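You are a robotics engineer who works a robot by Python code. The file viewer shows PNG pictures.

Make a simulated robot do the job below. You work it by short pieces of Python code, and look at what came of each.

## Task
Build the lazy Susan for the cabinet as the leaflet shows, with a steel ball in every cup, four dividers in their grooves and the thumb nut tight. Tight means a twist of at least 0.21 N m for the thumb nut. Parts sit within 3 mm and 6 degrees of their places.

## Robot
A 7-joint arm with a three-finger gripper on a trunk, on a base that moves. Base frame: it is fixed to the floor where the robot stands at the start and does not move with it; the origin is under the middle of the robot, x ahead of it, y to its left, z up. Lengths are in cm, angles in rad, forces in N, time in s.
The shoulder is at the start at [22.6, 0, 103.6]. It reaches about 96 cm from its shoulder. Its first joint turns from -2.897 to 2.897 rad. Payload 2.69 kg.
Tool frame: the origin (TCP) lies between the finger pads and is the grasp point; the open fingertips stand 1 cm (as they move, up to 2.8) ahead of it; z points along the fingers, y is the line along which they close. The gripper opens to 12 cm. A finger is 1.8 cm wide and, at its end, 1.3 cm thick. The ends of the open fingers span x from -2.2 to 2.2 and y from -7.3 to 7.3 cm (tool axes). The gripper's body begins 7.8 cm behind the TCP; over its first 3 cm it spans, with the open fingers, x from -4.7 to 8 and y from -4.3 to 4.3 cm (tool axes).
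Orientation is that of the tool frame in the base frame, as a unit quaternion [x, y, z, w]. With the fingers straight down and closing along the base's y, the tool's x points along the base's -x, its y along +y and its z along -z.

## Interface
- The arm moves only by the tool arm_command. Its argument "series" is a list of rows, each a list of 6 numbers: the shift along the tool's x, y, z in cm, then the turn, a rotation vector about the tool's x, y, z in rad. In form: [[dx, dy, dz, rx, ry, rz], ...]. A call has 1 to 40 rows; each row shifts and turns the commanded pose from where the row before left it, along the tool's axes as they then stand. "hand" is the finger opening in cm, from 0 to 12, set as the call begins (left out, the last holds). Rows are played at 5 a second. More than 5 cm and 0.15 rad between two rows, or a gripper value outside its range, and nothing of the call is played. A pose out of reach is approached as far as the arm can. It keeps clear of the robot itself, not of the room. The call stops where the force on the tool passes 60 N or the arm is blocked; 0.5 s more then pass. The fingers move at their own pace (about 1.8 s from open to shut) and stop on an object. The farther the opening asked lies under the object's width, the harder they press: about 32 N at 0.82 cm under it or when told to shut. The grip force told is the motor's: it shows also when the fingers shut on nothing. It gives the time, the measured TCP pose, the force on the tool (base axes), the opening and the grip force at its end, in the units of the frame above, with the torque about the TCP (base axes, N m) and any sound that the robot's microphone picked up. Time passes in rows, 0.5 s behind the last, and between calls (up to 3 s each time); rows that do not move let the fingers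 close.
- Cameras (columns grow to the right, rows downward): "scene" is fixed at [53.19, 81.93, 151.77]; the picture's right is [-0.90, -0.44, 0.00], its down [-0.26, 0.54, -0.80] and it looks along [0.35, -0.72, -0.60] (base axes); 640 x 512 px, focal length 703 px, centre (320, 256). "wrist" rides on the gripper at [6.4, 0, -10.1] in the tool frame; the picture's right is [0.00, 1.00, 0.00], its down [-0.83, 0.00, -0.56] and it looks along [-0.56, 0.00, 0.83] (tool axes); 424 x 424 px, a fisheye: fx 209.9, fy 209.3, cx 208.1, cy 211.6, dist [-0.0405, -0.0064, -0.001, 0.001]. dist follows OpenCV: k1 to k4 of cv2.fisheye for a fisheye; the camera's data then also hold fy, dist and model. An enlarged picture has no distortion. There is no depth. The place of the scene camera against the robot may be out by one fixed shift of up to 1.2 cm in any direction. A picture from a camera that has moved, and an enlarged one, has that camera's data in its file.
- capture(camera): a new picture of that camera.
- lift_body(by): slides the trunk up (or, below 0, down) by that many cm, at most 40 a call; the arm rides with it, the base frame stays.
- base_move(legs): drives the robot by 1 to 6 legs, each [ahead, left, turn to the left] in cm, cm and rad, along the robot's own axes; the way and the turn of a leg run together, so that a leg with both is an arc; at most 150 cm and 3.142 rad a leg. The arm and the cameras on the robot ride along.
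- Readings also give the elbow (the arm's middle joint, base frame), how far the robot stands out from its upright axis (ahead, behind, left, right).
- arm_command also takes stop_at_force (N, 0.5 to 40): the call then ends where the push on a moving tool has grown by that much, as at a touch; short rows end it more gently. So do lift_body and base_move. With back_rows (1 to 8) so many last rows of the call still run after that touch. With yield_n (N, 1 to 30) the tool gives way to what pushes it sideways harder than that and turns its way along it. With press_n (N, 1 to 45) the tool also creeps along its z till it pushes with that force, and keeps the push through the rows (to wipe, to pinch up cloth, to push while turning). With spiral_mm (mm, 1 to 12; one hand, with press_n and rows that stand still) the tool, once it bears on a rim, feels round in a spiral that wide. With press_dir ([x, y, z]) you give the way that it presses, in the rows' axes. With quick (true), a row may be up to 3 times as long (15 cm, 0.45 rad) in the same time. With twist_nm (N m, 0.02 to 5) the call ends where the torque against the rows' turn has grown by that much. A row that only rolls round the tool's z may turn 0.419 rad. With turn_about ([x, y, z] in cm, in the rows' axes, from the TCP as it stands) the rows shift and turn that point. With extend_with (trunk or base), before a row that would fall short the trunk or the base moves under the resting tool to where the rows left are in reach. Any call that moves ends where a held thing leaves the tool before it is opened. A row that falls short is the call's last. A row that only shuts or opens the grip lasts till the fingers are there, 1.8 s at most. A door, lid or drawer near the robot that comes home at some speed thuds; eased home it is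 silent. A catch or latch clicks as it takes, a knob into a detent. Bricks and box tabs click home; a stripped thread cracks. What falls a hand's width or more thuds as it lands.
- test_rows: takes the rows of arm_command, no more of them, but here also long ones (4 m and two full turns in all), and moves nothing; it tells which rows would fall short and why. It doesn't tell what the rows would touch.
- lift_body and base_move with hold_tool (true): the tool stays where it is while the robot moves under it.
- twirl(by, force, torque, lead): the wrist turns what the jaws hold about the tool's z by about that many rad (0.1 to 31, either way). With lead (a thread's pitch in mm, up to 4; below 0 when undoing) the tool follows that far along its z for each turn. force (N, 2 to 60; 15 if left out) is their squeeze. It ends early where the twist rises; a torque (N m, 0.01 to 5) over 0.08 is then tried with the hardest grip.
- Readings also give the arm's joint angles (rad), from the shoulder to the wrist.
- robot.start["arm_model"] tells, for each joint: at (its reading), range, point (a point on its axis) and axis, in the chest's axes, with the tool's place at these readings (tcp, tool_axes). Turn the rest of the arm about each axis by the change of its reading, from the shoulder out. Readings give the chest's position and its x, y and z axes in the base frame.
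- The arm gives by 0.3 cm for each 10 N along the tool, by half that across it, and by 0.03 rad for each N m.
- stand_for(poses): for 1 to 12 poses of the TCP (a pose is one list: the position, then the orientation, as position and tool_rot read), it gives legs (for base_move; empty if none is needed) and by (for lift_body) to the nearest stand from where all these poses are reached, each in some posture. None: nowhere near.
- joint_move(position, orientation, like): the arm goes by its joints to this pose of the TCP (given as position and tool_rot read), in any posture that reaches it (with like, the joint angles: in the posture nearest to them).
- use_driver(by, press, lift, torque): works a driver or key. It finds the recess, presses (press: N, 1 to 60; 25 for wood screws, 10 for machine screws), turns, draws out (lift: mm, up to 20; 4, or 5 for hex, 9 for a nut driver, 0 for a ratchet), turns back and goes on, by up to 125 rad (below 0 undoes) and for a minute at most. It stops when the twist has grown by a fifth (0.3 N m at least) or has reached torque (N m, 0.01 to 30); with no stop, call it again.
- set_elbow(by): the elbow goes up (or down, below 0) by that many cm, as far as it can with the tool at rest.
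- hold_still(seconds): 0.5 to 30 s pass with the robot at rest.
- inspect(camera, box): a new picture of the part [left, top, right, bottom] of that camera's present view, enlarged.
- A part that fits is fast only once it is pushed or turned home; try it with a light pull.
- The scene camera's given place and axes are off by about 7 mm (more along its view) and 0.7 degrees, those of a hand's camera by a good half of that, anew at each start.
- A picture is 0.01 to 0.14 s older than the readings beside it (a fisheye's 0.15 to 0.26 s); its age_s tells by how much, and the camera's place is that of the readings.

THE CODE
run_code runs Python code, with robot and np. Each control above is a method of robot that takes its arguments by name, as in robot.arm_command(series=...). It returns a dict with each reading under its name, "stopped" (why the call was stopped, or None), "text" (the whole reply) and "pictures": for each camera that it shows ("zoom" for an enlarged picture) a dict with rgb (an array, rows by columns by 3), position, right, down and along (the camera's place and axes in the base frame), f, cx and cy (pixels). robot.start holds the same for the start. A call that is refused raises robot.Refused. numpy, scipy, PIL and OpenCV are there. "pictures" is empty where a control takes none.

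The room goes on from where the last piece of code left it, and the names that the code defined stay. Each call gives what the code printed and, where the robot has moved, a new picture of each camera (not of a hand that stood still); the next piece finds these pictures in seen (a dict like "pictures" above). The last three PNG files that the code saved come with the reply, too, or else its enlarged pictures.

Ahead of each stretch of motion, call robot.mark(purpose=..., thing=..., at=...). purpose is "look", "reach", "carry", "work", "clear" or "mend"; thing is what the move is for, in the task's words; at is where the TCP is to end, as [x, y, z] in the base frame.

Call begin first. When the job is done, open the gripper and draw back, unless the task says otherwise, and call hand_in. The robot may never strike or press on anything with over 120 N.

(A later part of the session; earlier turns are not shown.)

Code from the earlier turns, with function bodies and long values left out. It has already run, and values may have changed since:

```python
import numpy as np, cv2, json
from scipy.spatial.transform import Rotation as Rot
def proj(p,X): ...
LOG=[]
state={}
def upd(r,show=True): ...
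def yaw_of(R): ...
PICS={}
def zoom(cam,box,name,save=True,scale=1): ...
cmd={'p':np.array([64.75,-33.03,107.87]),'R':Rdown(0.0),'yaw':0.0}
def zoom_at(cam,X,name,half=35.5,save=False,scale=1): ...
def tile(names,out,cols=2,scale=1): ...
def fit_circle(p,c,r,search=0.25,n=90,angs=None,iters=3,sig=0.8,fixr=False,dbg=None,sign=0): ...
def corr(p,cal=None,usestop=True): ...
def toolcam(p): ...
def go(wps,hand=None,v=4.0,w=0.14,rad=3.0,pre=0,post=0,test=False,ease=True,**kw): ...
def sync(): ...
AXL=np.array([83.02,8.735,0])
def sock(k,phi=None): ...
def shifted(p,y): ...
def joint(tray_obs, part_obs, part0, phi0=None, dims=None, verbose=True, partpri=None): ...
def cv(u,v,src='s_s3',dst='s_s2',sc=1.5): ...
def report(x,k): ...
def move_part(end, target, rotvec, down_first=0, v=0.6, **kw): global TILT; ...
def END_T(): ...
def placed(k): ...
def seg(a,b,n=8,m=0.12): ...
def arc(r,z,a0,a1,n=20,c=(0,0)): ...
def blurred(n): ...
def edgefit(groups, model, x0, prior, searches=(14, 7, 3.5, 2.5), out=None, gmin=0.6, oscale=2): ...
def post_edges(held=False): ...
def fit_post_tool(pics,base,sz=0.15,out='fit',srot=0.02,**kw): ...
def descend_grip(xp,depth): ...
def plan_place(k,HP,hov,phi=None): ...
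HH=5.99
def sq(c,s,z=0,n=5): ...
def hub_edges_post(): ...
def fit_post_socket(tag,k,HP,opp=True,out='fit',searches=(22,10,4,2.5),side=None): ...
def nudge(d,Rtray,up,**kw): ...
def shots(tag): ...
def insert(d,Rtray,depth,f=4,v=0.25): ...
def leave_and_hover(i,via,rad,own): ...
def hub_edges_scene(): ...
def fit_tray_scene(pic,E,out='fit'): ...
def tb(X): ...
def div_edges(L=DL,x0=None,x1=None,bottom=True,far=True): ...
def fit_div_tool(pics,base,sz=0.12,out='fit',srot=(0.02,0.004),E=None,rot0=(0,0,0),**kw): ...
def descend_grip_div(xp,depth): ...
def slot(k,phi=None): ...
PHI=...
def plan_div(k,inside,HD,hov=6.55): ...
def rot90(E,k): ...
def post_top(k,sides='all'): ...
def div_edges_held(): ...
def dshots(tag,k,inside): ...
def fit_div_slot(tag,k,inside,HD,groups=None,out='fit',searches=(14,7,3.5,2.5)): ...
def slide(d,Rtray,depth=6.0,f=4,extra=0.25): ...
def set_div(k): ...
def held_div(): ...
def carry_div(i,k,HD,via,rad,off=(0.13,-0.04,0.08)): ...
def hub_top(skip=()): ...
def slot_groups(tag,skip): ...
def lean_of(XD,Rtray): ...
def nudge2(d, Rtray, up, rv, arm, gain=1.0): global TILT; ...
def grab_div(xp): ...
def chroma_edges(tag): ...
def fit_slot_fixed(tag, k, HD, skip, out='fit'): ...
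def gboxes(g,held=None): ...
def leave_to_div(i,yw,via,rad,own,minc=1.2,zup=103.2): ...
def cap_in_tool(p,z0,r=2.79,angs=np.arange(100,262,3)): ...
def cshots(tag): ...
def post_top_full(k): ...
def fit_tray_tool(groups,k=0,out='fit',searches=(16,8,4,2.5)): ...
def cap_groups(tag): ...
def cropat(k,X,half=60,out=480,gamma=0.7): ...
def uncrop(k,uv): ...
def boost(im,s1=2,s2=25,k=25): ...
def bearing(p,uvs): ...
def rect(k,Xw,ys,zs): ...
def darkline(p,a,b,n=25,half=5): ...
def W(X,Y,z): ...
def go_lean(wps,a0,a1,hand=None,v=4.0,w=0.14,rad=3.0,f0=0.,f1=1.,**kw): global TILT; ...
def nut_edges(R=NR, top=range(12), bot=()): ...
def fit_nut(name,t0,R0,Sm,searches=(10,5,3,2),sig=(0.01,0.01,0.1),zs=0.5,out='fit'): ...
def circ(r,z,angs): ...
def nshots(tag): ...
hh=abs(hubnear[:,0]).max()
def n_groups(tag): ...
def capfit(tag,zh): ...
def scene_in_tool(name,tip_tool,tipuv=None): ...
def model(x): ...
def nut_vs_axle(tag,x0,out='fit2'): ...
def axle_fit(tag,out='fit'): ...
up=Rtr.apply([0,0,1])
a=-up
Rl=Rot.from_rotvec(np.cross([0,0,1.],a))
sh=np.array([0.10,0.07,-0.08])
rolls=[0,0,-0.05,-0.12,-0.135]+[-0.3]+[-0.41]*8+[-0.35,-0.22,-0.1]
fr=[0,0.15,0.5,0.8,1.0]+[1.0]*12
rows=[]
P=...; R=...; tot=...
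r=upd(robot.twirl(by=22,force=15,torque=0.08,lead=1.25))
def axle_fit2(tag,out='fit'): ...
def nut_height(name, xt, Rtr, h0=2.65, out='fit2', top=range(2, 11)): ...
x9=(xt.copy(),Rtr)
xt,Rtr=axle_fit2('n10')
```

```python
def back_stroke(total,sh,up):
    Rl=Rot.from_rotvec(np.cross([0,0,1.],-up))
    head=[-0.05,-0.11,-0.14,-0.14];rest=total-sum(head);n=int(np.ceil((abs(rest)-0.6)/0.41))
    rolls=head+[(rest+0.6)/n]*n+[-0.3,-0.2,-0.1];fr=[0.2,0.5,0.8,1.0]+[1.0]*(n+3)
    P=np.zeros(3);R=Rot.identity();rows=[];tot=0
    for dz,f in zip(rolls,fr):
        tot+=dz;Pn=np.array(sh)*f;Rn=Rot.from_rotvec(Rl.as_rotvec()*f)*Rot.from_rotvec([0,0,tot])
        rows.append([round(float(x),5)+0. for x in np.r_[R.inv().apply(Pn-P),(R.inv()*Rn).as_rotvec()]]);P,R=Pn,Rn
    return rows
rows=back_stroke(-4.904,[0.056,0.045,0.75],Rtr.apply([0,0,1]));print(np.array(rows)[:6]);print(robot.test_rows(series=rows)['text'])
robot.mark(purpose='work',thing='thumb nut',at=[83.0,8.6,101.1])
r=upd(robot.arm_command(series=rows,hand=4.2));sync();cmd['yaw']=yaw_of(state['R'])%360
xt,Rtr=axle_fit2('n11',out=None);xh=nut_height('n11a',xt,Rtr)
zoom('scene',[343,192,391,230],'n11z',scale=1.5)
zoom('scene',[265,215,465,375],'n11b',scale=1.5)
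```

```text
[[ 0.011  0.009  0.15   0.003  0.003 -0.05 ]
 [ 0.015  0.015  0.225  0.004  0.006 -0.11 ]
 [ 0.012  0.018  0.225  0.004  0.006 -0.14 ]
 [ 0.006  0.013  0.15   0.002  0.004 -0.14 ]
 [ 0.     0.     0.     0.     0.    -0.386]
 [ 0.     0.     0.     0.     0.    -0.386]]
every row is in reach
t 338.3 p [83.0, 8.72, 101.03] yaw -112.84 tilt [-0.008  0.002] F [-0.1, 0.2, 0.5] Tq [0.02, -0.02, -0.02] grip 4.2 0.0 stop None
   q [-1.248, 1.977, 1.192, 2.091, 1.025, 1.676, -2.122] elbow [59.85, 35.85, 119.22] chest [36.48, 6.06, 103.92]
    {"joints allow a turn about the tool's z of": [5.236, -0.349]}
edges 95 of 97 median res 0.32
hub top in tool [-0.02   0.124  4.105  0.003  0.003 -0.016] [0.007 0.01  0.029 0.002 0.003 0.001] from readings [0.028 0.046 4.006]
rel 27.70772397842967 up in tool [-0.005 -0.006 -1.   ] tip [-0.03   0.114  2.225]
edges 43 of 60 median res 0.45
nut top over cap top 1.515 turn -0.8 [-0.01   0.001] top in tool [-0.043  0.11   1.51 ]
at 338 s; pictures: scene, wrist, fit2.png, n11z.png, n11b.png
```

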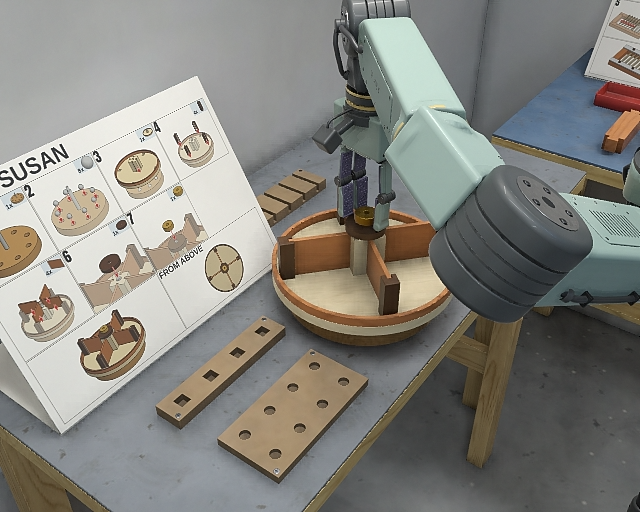

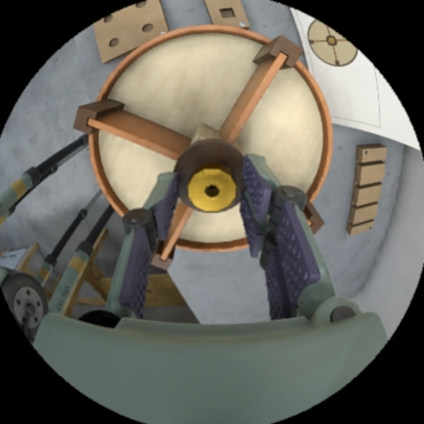

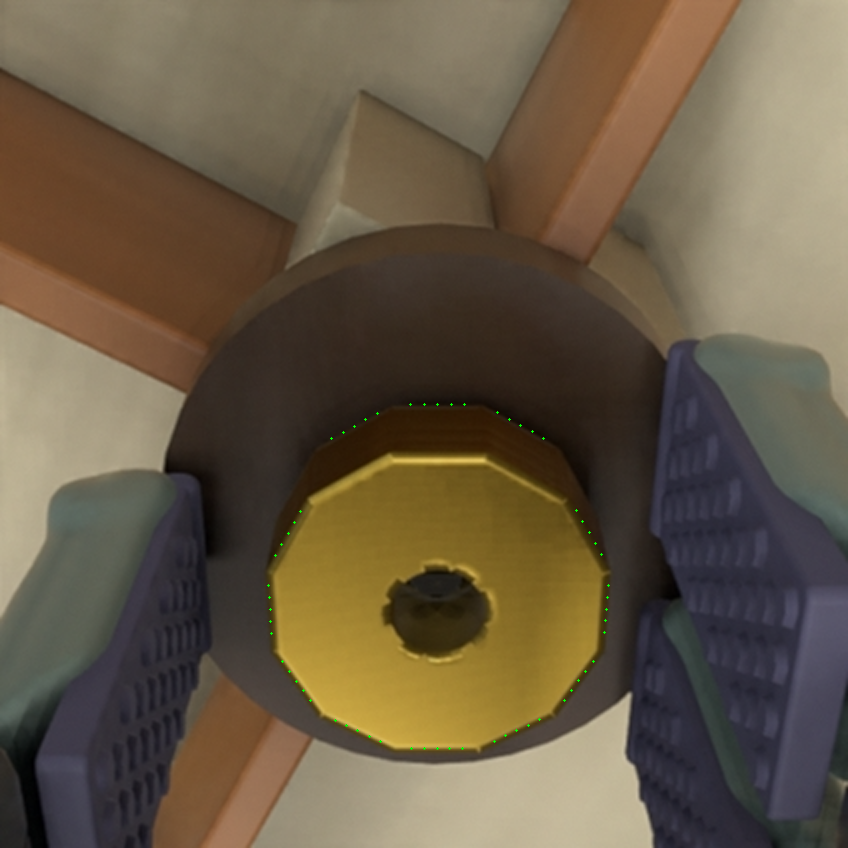

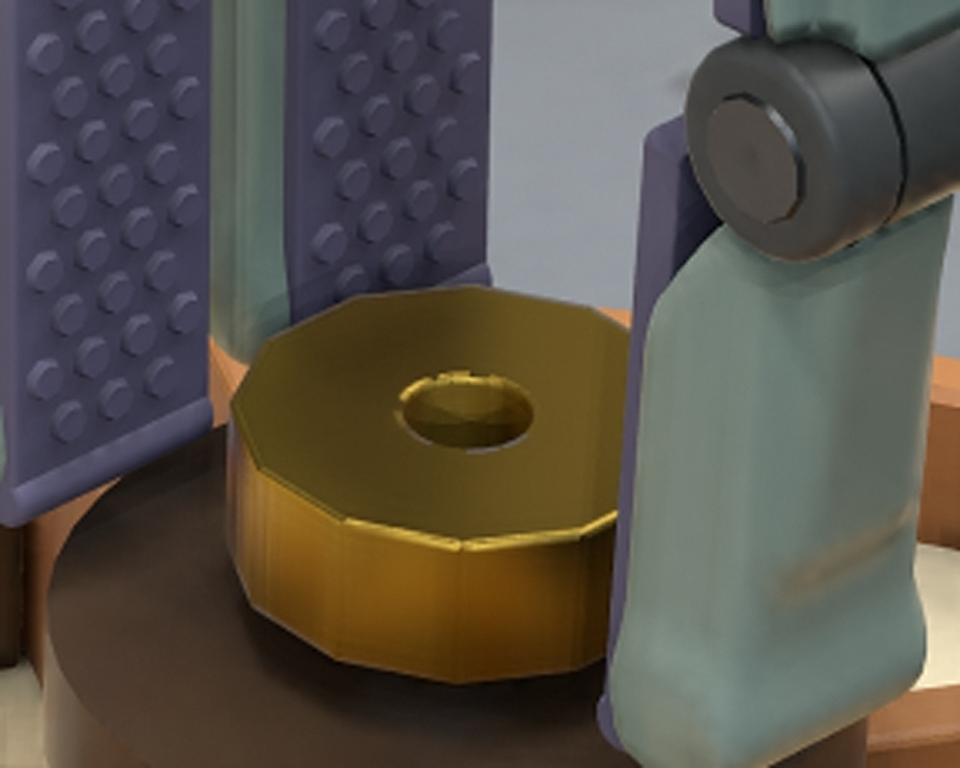

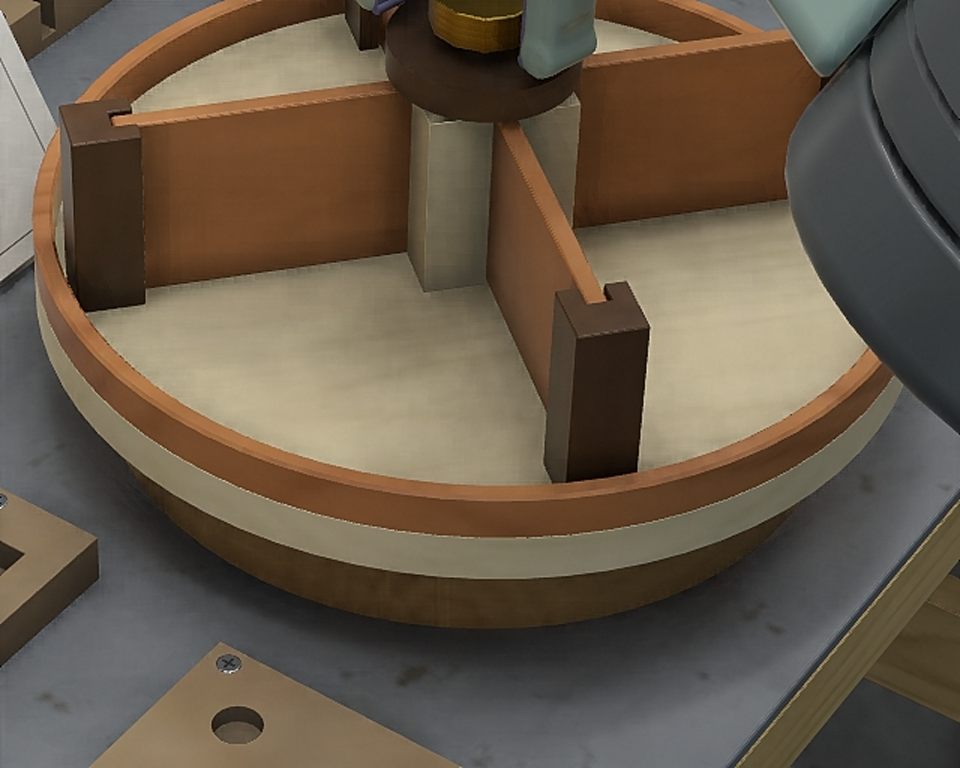

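```python
zoom('scene',[320,315,400,355],'base0',save=False)
r=upd(robot.arm_command(series=[[-0.02,0.05,0.05,0,0,0],[-0.01,0.04,0.04,0,0,0]]+[[0.]*6]*3,hand=2.25))
zoom('wrist',[155,115,265,225],'n12a',save=False)
steps=[0.05]+[0.1]*39
rows=[[0,0,round(0.125*a/(2*np.pi),5),0,0,a] for a in steps]
r=upd(robot.arm_command(series=rows,twist_nm=0.12));print(r['text'])
zoom('wrist',[155,115,265,225],'n13a',save=False);zoom('scene',[320,315,400,355],'base1',save=False)
tile(['n12a','n13a'],'nn',scale=1.5);tile(['base0','base1'],'bb',cols=1,scale=1.5)
```

```text
t 340.0 p [83.03, 8.49, 101.07] yaw -112.84 tilt [-0.007  0.003] F [0.7, 0.7, 0.9] Tq [0.03, -0.05, 0.04] grip 3.08 26.6 stop None
   q [-1.246, 1.979, 1.192, 2.091, 1.025, 1.674, -2.124] elbow [60.39, 35.96, 119.32] chest [36.48, 6.06, 103.92]
    {'mean force': [0.87, 0.55, 0.45], "joints allow a turn about the tool's z of": [5.236, -0.349]}
t 346.9 p [83.07, 8.57, 101.03] yaw 74.15 tilt [-0.004  0.005] F [-0.1, 0.1, -0.4] Tq [0.02, -0.08, -0.14] grip 3.08 25.9 stop stopped in row 32: the torque grew by the amount asked; the commanded pose is now the measured one
   q [-1.187, 1.848, 1.133, 2.094, 1.1, 1.796, 0.824] elbow [62.1, 36.26, 115.17] chest [36.47, 6.05, 103.95]
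    {"joints allow a turn about the tool's z of": [2.269, -1.047], 'stopped in row 32': 'the torque grew by the amount asked; the commanded pose is now the measured one'}
clock: 346.9
position: [83.07, 8.57, 101.03]
tool_rot: [-0.603, 0.798, 0.003, 0.0]
wrist_force: [-0.1, 0.1, -0.4]
torque: [0.02, -0.08, -0.14]
grip_width: 3.08
grip_force: 25.9
joint angles: [-1.187, 1.848, 1.133, 2.094, 1.1, 1.796, 0.824]
elbow: [62.1, 36.26, 115.17]
joints allow a turn about the tool's z of: [2.269, -1.047]
trunk travel left (down, up): [-61.5, -0.2]
robot x, y, heading: [24.07, 5.81, -0.001]
stands out: [64.2, 30.6, 37.3, 30.6]
chest position: [36.47, 6.05, 103.95]
chest axes: [[1.0, -0.0008, 0.0001], [0.0008, 1.0, 0.0], [-0.0001, 0.0, 1.0]]
stopped in row 32: the torque grew by the amount asked; the commanded pose is now the measured one
at 347 s; pictures: scene, wrist, nn.png, bb.png
```

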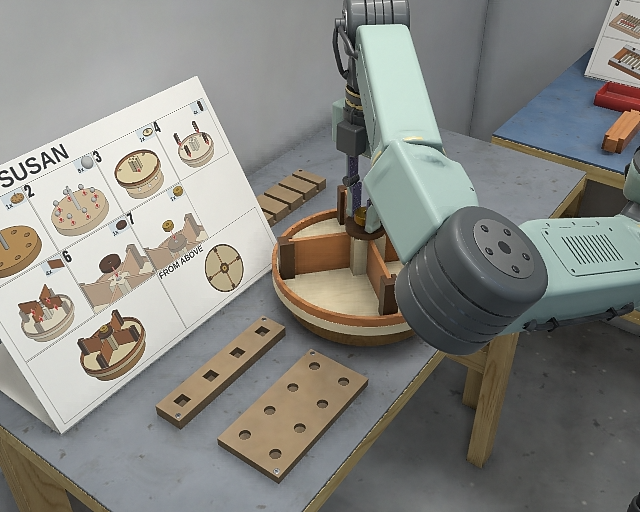

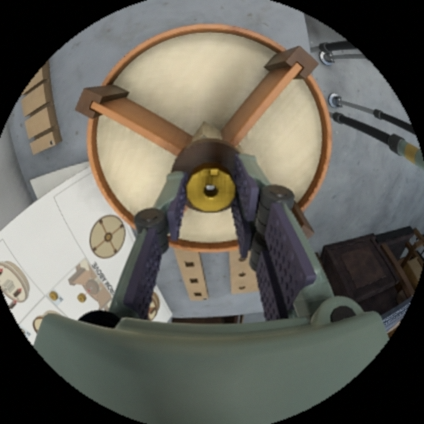

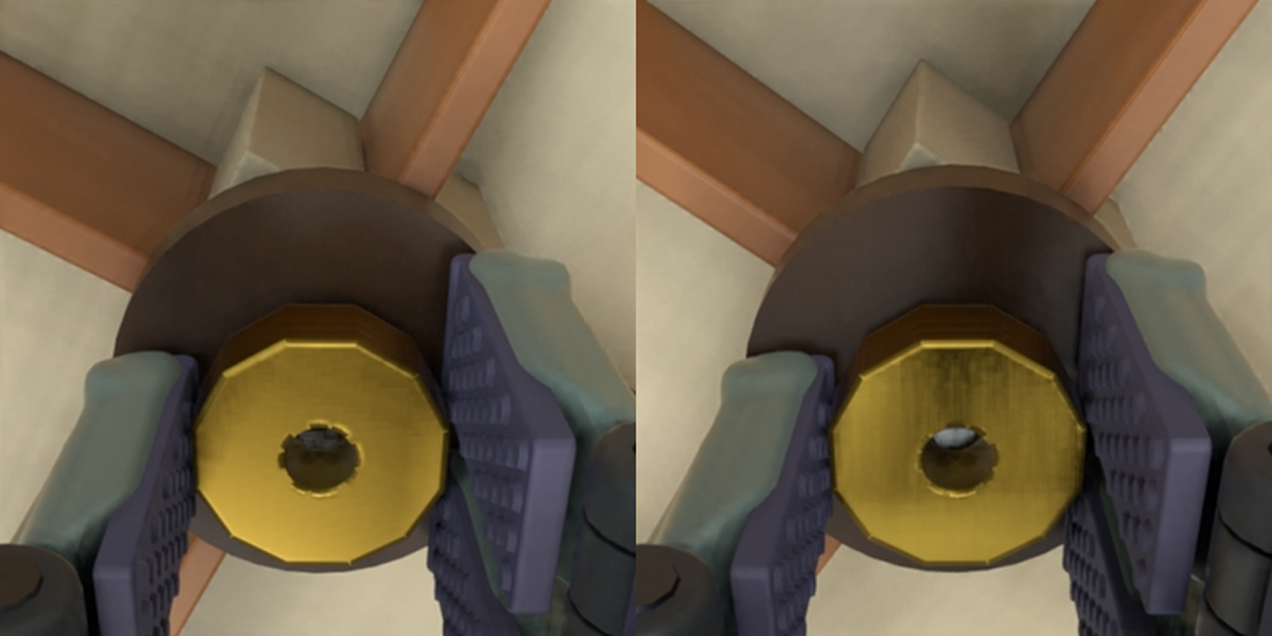

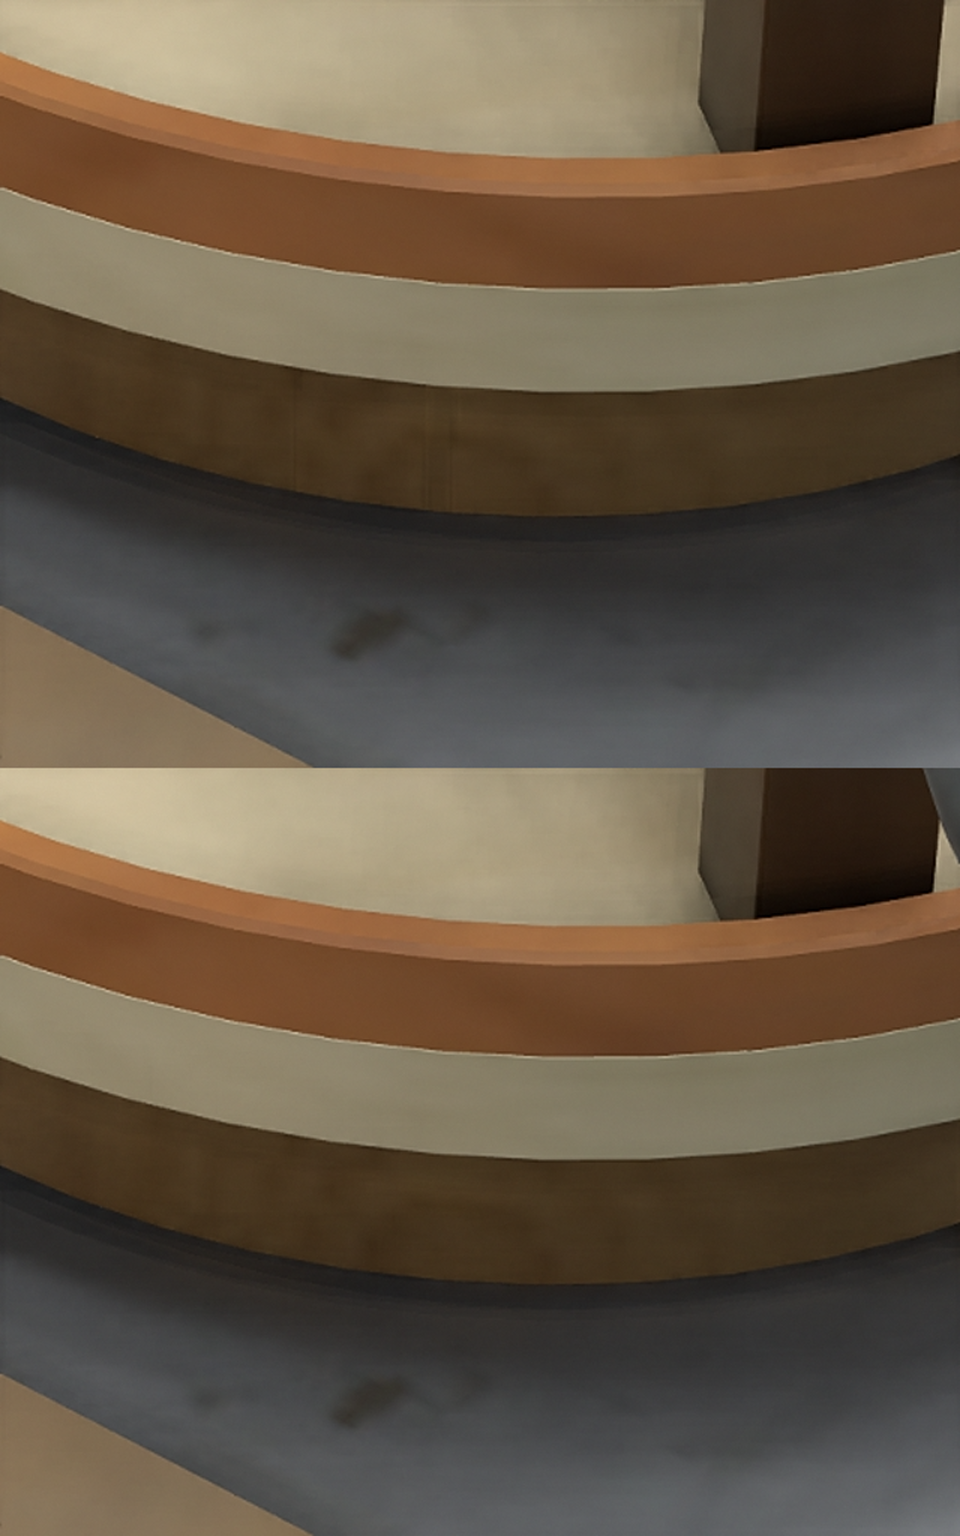

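```python
def tighten(a,n=3):
    r=robot.arm_command(series=[[0,0,0,0,0,a/n]]*n,twist_nm=0.45);upd(r,show=False)
    print('yaw %.2f'%yaw_of(state['R']),'Tq',r['torque'],'F',r['wrist_force'],'grip',r['grip_width'],r['grip_force'],r['stopped'],{k:v for k,v in r.items() if 'sound' in k or 'hear' in k});return r
r=tighten(0.06)
zoom('wrist',[155,115,265,225],'n14a',save=False);zoom('scene',[320,315,400,355],'base2',save=False)
tile(['n13a','n14a'],'nn',scale=1.5)
```

```text
yaw 71.61 Tq [-0.01, -0.02, 0.23] F [-1.2, -1.0, -6.3] grip 3.08 25.7 None {}
at 348 s; pictures: scene, wrist, nn.png
```

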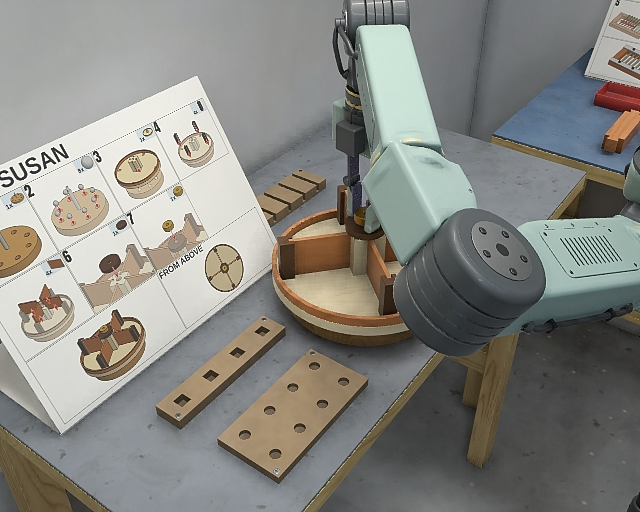

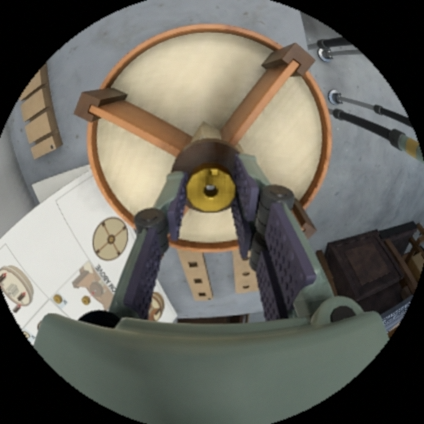

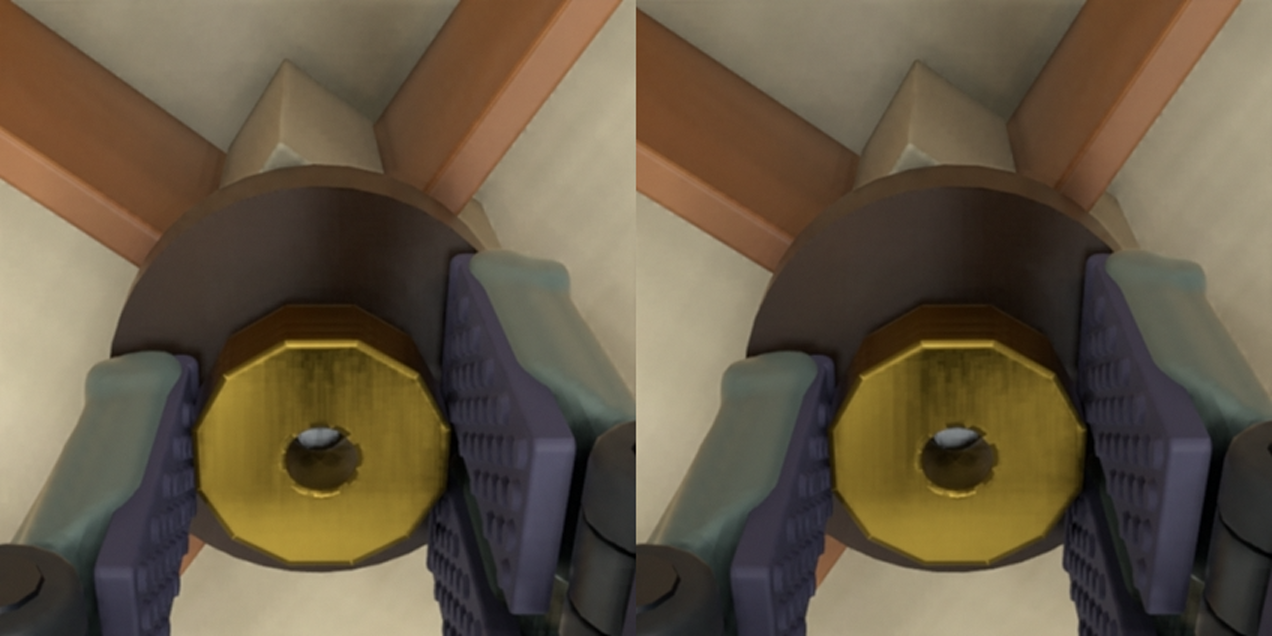

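```python
def tighten(a,dz=0,n=4):
    r=robot.arm_command(series=[[0,0,dz/n,0,0,a/n]]*n,twist_nm=0.2);upd(r,show=False)
    print('yaw %.2f'%yaw_of(state['R']),'p',r['position'],'Tq',r['torque'],'F',r['wrist_force'],'grip',r['grip_width'],r['grip_force'],r['stopped'],{k:v for k,v in r.items() if 'sound' in k or 'hear' in k});return r
r=tighten(0.1,0.15,5)
zoom('wrist',[155,115,265,225],'n15a',save=False);zoom('scene',[320,315,400,355],'base3',save=False)
tile(['n14a','n15a'],'nn',scale=1.5);tile(['base0','base3'],'bb',cols=1,scale=1.5);print(r['text'])
```

```text
yaw 65.92 p [83.07, 8.56, 101.03] Tq [-0.06, -0.03, 0.35] F [0.3, -0.7, 0.1] grip 3.08 25.9 None {}
clock: 348.9
position: [83.07, 8.56, 101.03]
tool_rot: [-0.544, 0.839, 0.003, 0.0]
wrist_force: [0.3, -0.7, 0.1]
torque: [-0.06, -0.03, 0.35]
grip_width: 3.08
grip_force: 25.9
joint angles: [-1.203, 1.88, 1.145, 2.093, 1.082, 1.765, 0.986]
elbow: [61.75, 36.56, 115.98]
joints allow a turn about the tool's z of: [2.094, -0.873]
trunk travel left (down, up): [-61.5, -0.2]
robot x, y, heading: [24.07, 5.81, -0.001]
stands out: [64.2, 30.6, 37.4, 30.6]
chest position: [36.6, 6.03, 103.79]
chest axes: [[1.0, -0.0008, 0.0001], [0.0008, 1.0, 0.0001], [-0.0001, -0.0001, 1.0]]
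at 349 s; pictures: scene, wrist, nn.png, bb.png
```

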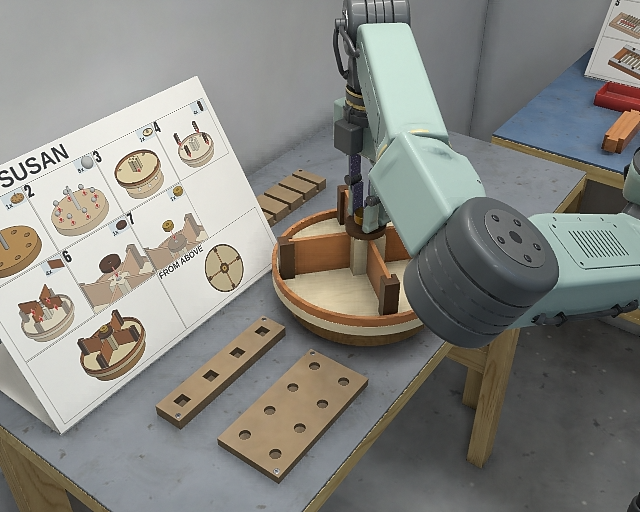

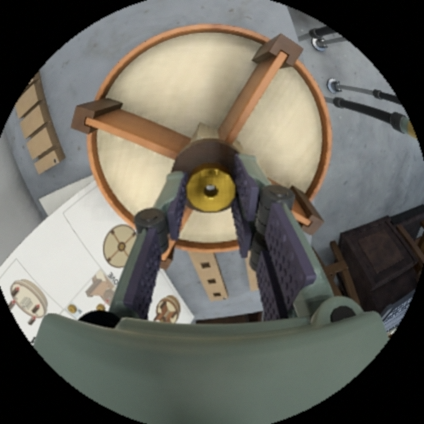

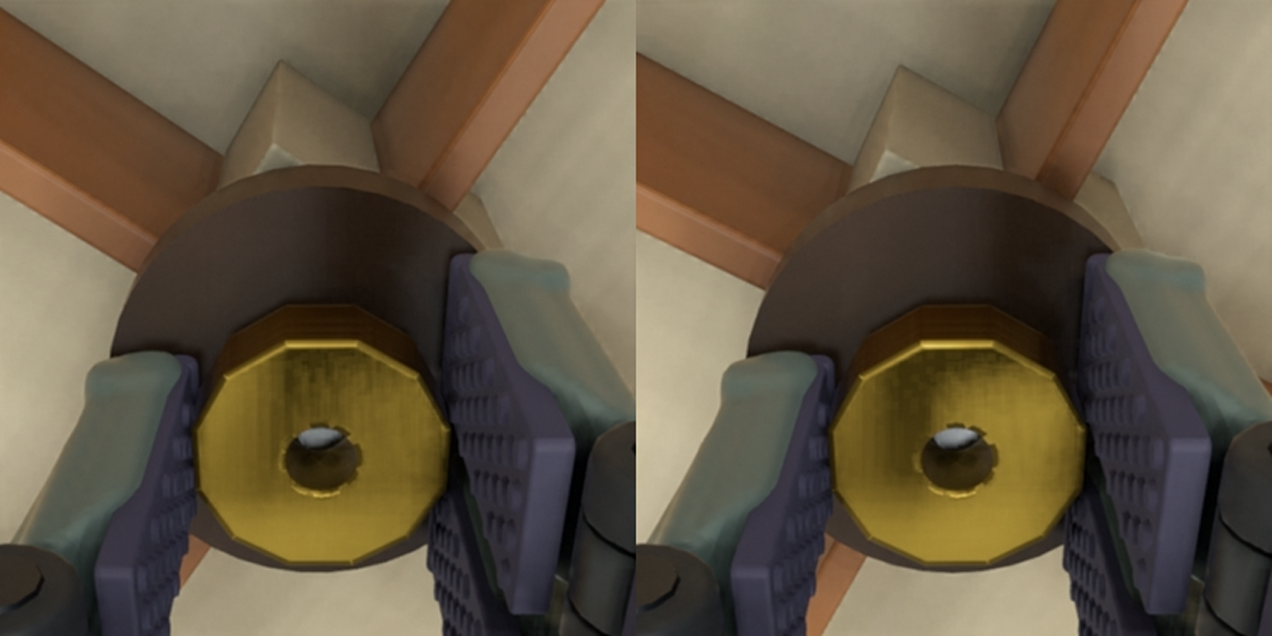

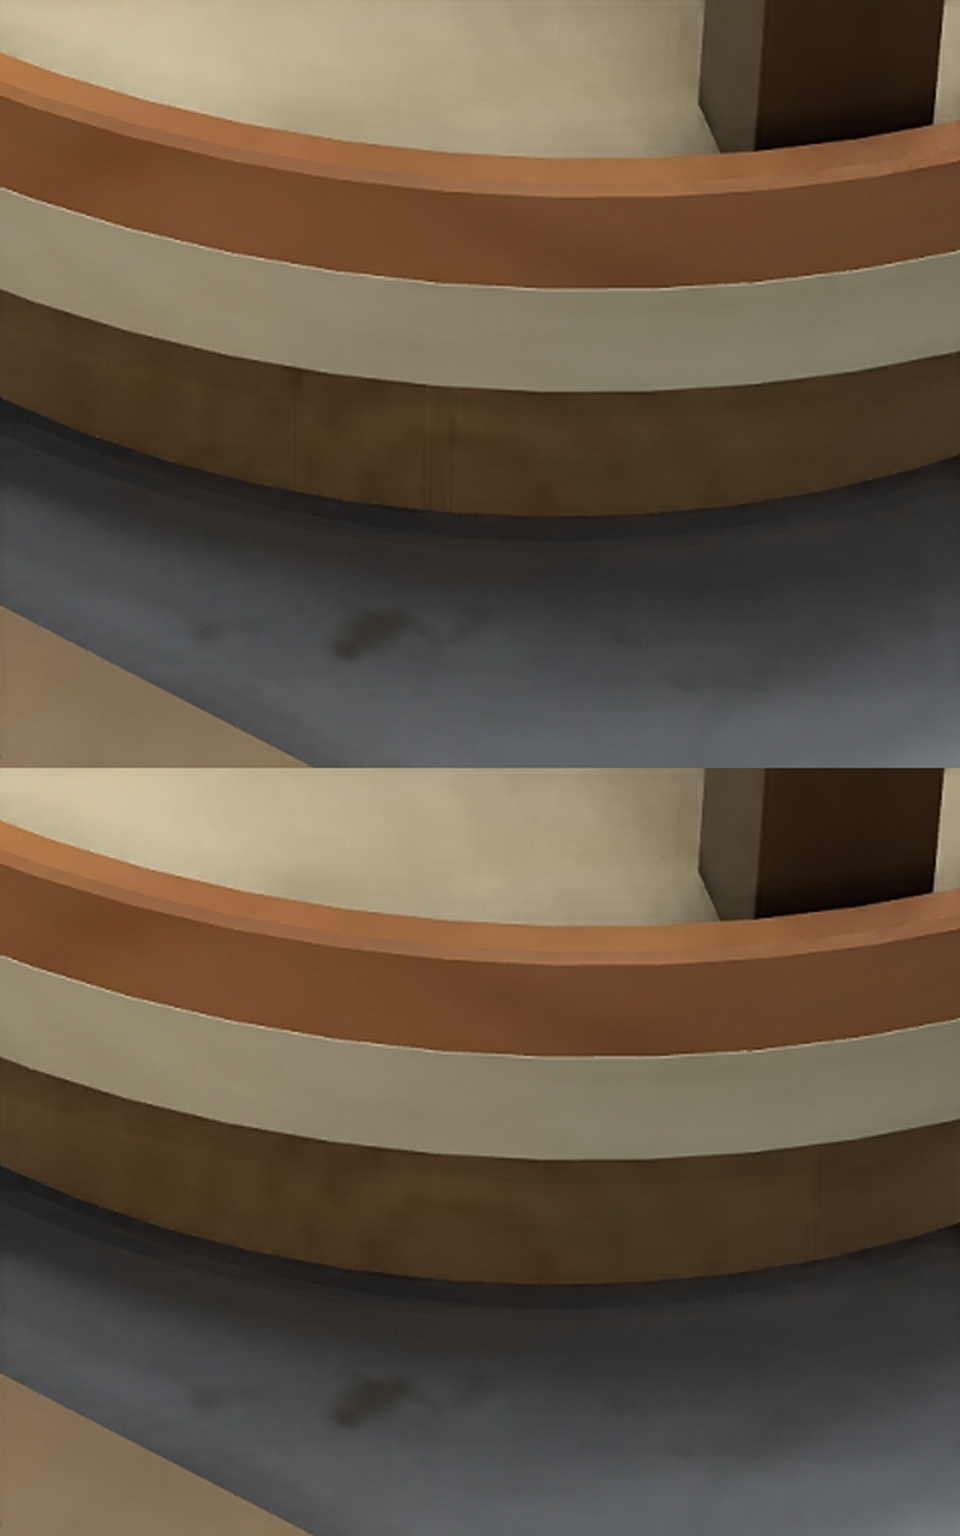

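```python
sync();cmd['yaw']=yaw_of(state['R'])%360;cmd['pitch']=0.;TILT=Rot.identity()
y=cmd['yaw'];wps=[(*cmd['p'][:2],108,y,0),(74,-3,114,y,0)]
go(wps,test=True,v=3.0)
robot.mark(purpose='clear',thing='thumb nut',at=[74,-3,114])
r=go(wps,hand=8.0,v=3.0,pre=3)
zoom('scene',[262,175,472,355],'fin_s',scale=1.8)
zoom_at('wrist',AXL+[0,0,95],'fin_w',half=90,save=True,scale=2)
zoom('scene',[338,195,396,241],'fin_z',scale=1.5)
```

```text
10 rows every row is in reach
t 352.7 p [73.98, -2.85, 114.07] yaw 65.35 tilt [-0.001  0.004] F [-1.0, -0.6, 0.1] Tq [0.02, -0.04, 0.0] grip 7.99 0.2 stop None
   q [-0.974, 2.096, 0.831, 2.012, 0.738, 1.894, 0.611] elbow [65.39, 29.36, 123.93] chest [36.59, 6.03, 103.82]
    {"joints allow a turn about the tool's z of": [2.443, -3.665]}
   read-cmd [-0.02  0.15  0.07] rot [ 0.004  0.    -0.01 ]
at 353 s; pictures: scene, wrist, fin_s.png, fin_w.png, fin_z.png
```

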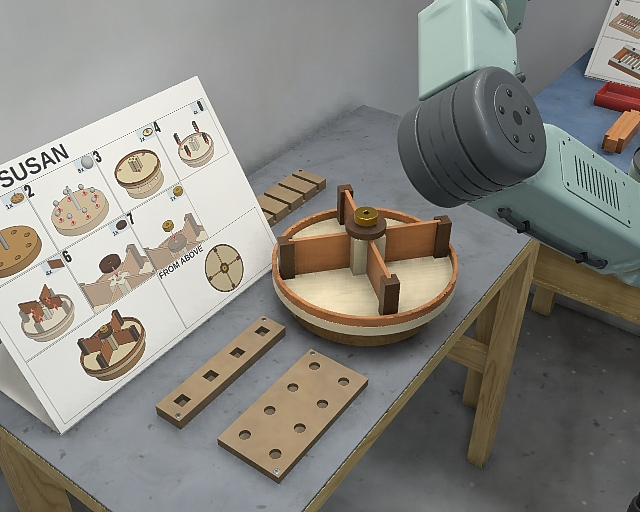

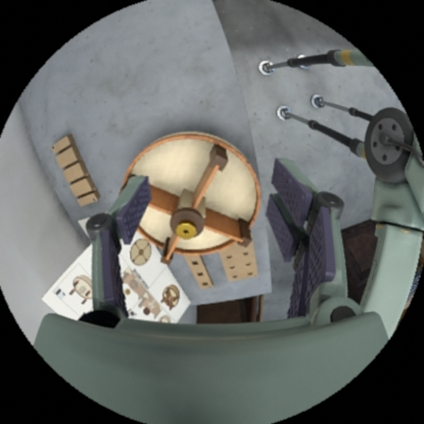

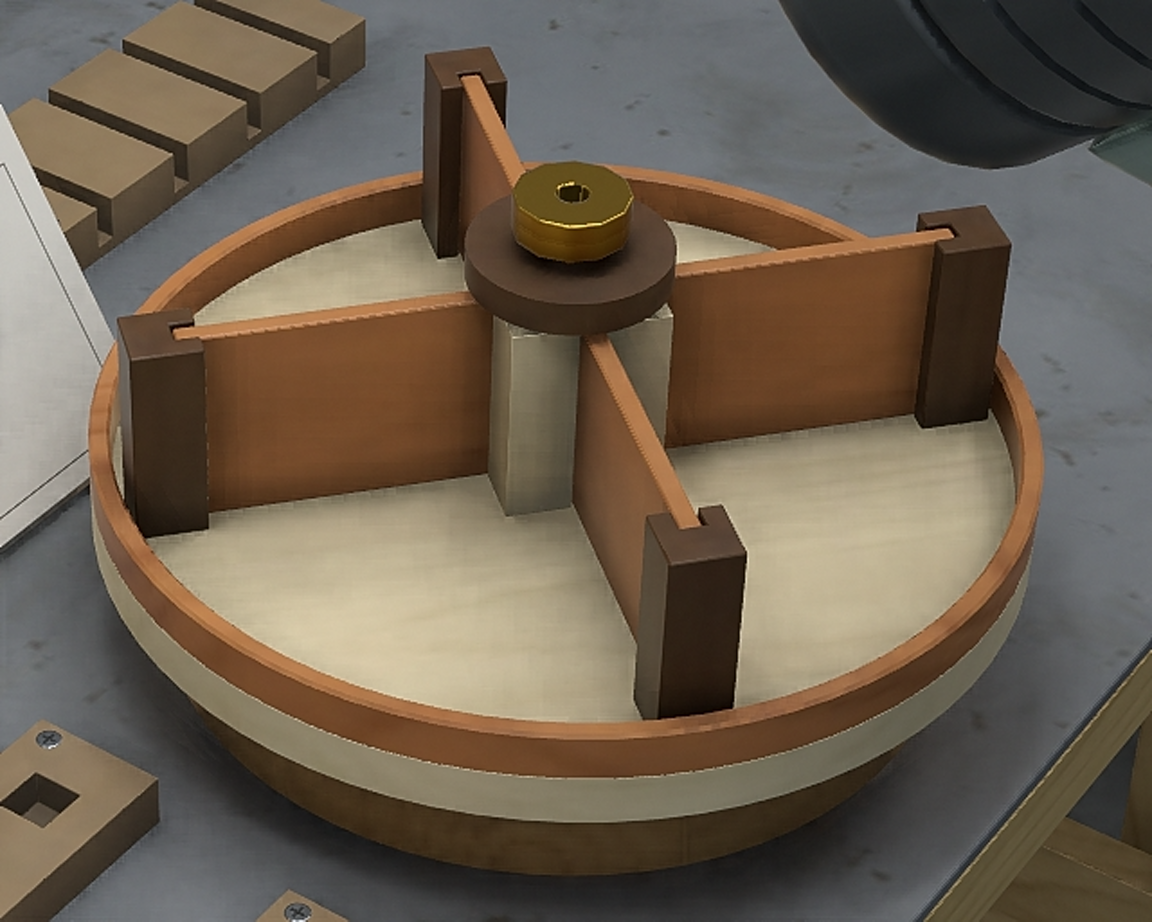

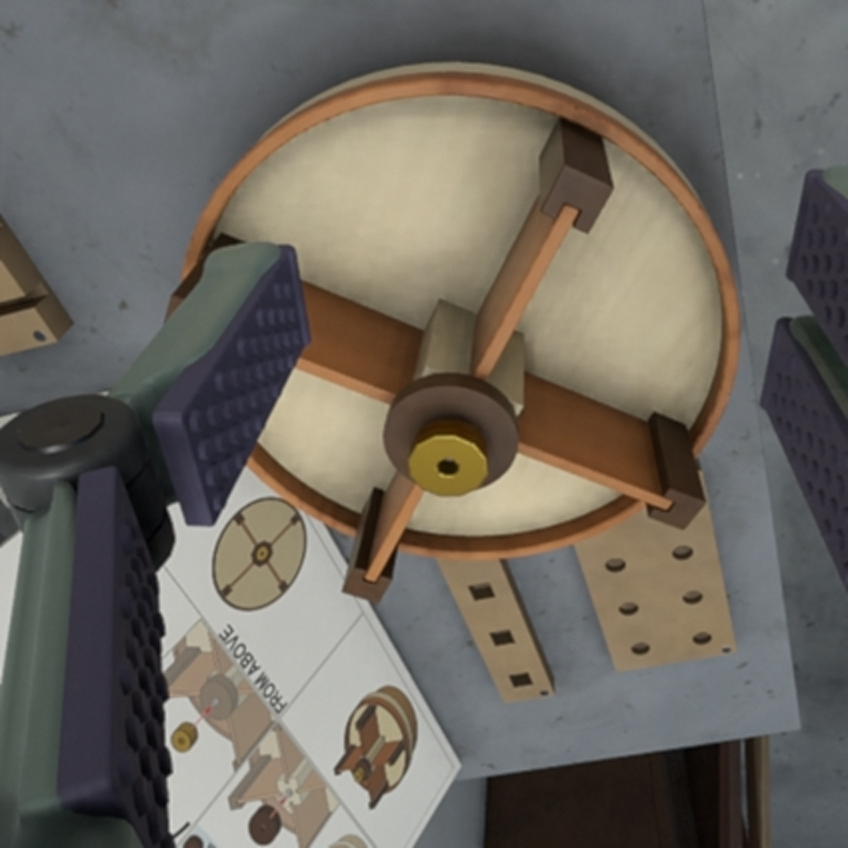

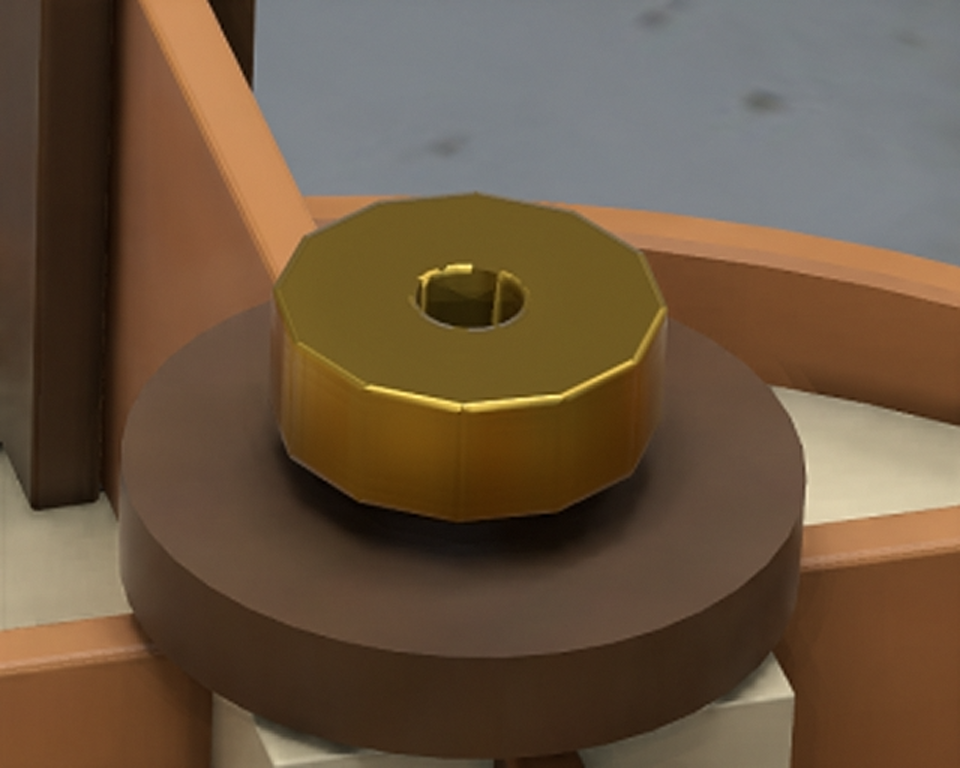

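```python
p=corr(PICS['fin_z'])
c,rr,e=fit_circle(p,[83.04,8.69,98.11],2.8,search=0.15,angs=np.r_[np.arange(0,230,4)]);print('cap top',c,rr,e)
zs=np.linspace(99,100.3,131);dd=np.linalg.norm(proj(p,np.c_[np.tile(c[:2],(131,1)),zs])-np.array([470,298])/1.5,axis=1);print('nut top over cap',zs[dd.argmin()]-98.11,dd.min())
zoom('scene',[70,175,215,291],'leaf67',scale=1.8)
zoom('scene',[60,290,175,382],'leafF',scale=1.2)
print([l for l in LOG[-16:] if any(k not in ('stopped','text','clock','position','tool_rot','wrist_force','mean force','torque','grip_width','grip_force','joint angles','elbow','trunk travel left (down, up)','robot x, y, heading','stands out','chest position','chest axes','cmd','fingers rolled','strokes',"joints allow a turn about the tool's z of") and not k.startswith('stopped') for k in l)])
```

```text
cap top [83.02   8.699 98.11 ] 2.7984669804719524 0.004879595566240846
nut top over cap 1.5900000000000034 0.9382118758648176
[]
at 353 s; pictures: leaf67.png, leafF.png
```

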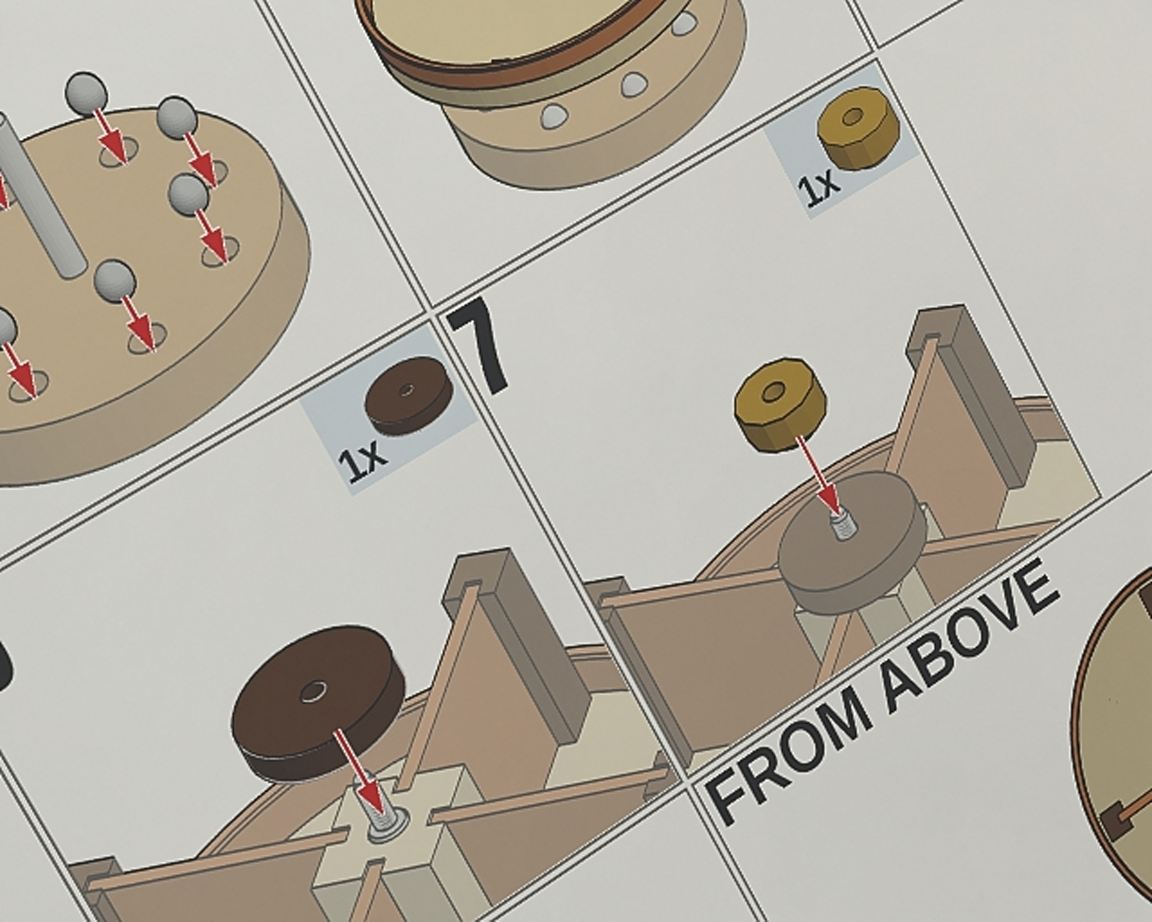

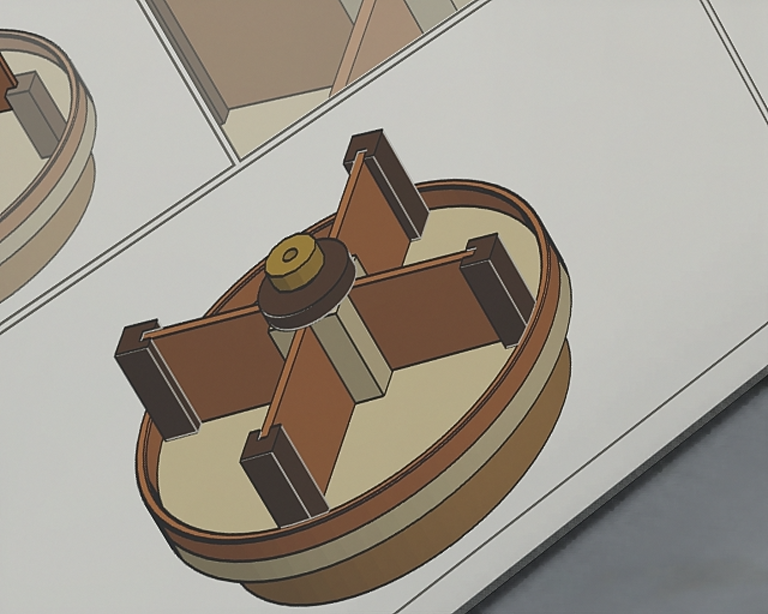

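Request:
hand_in()

```text
Handed in.
```

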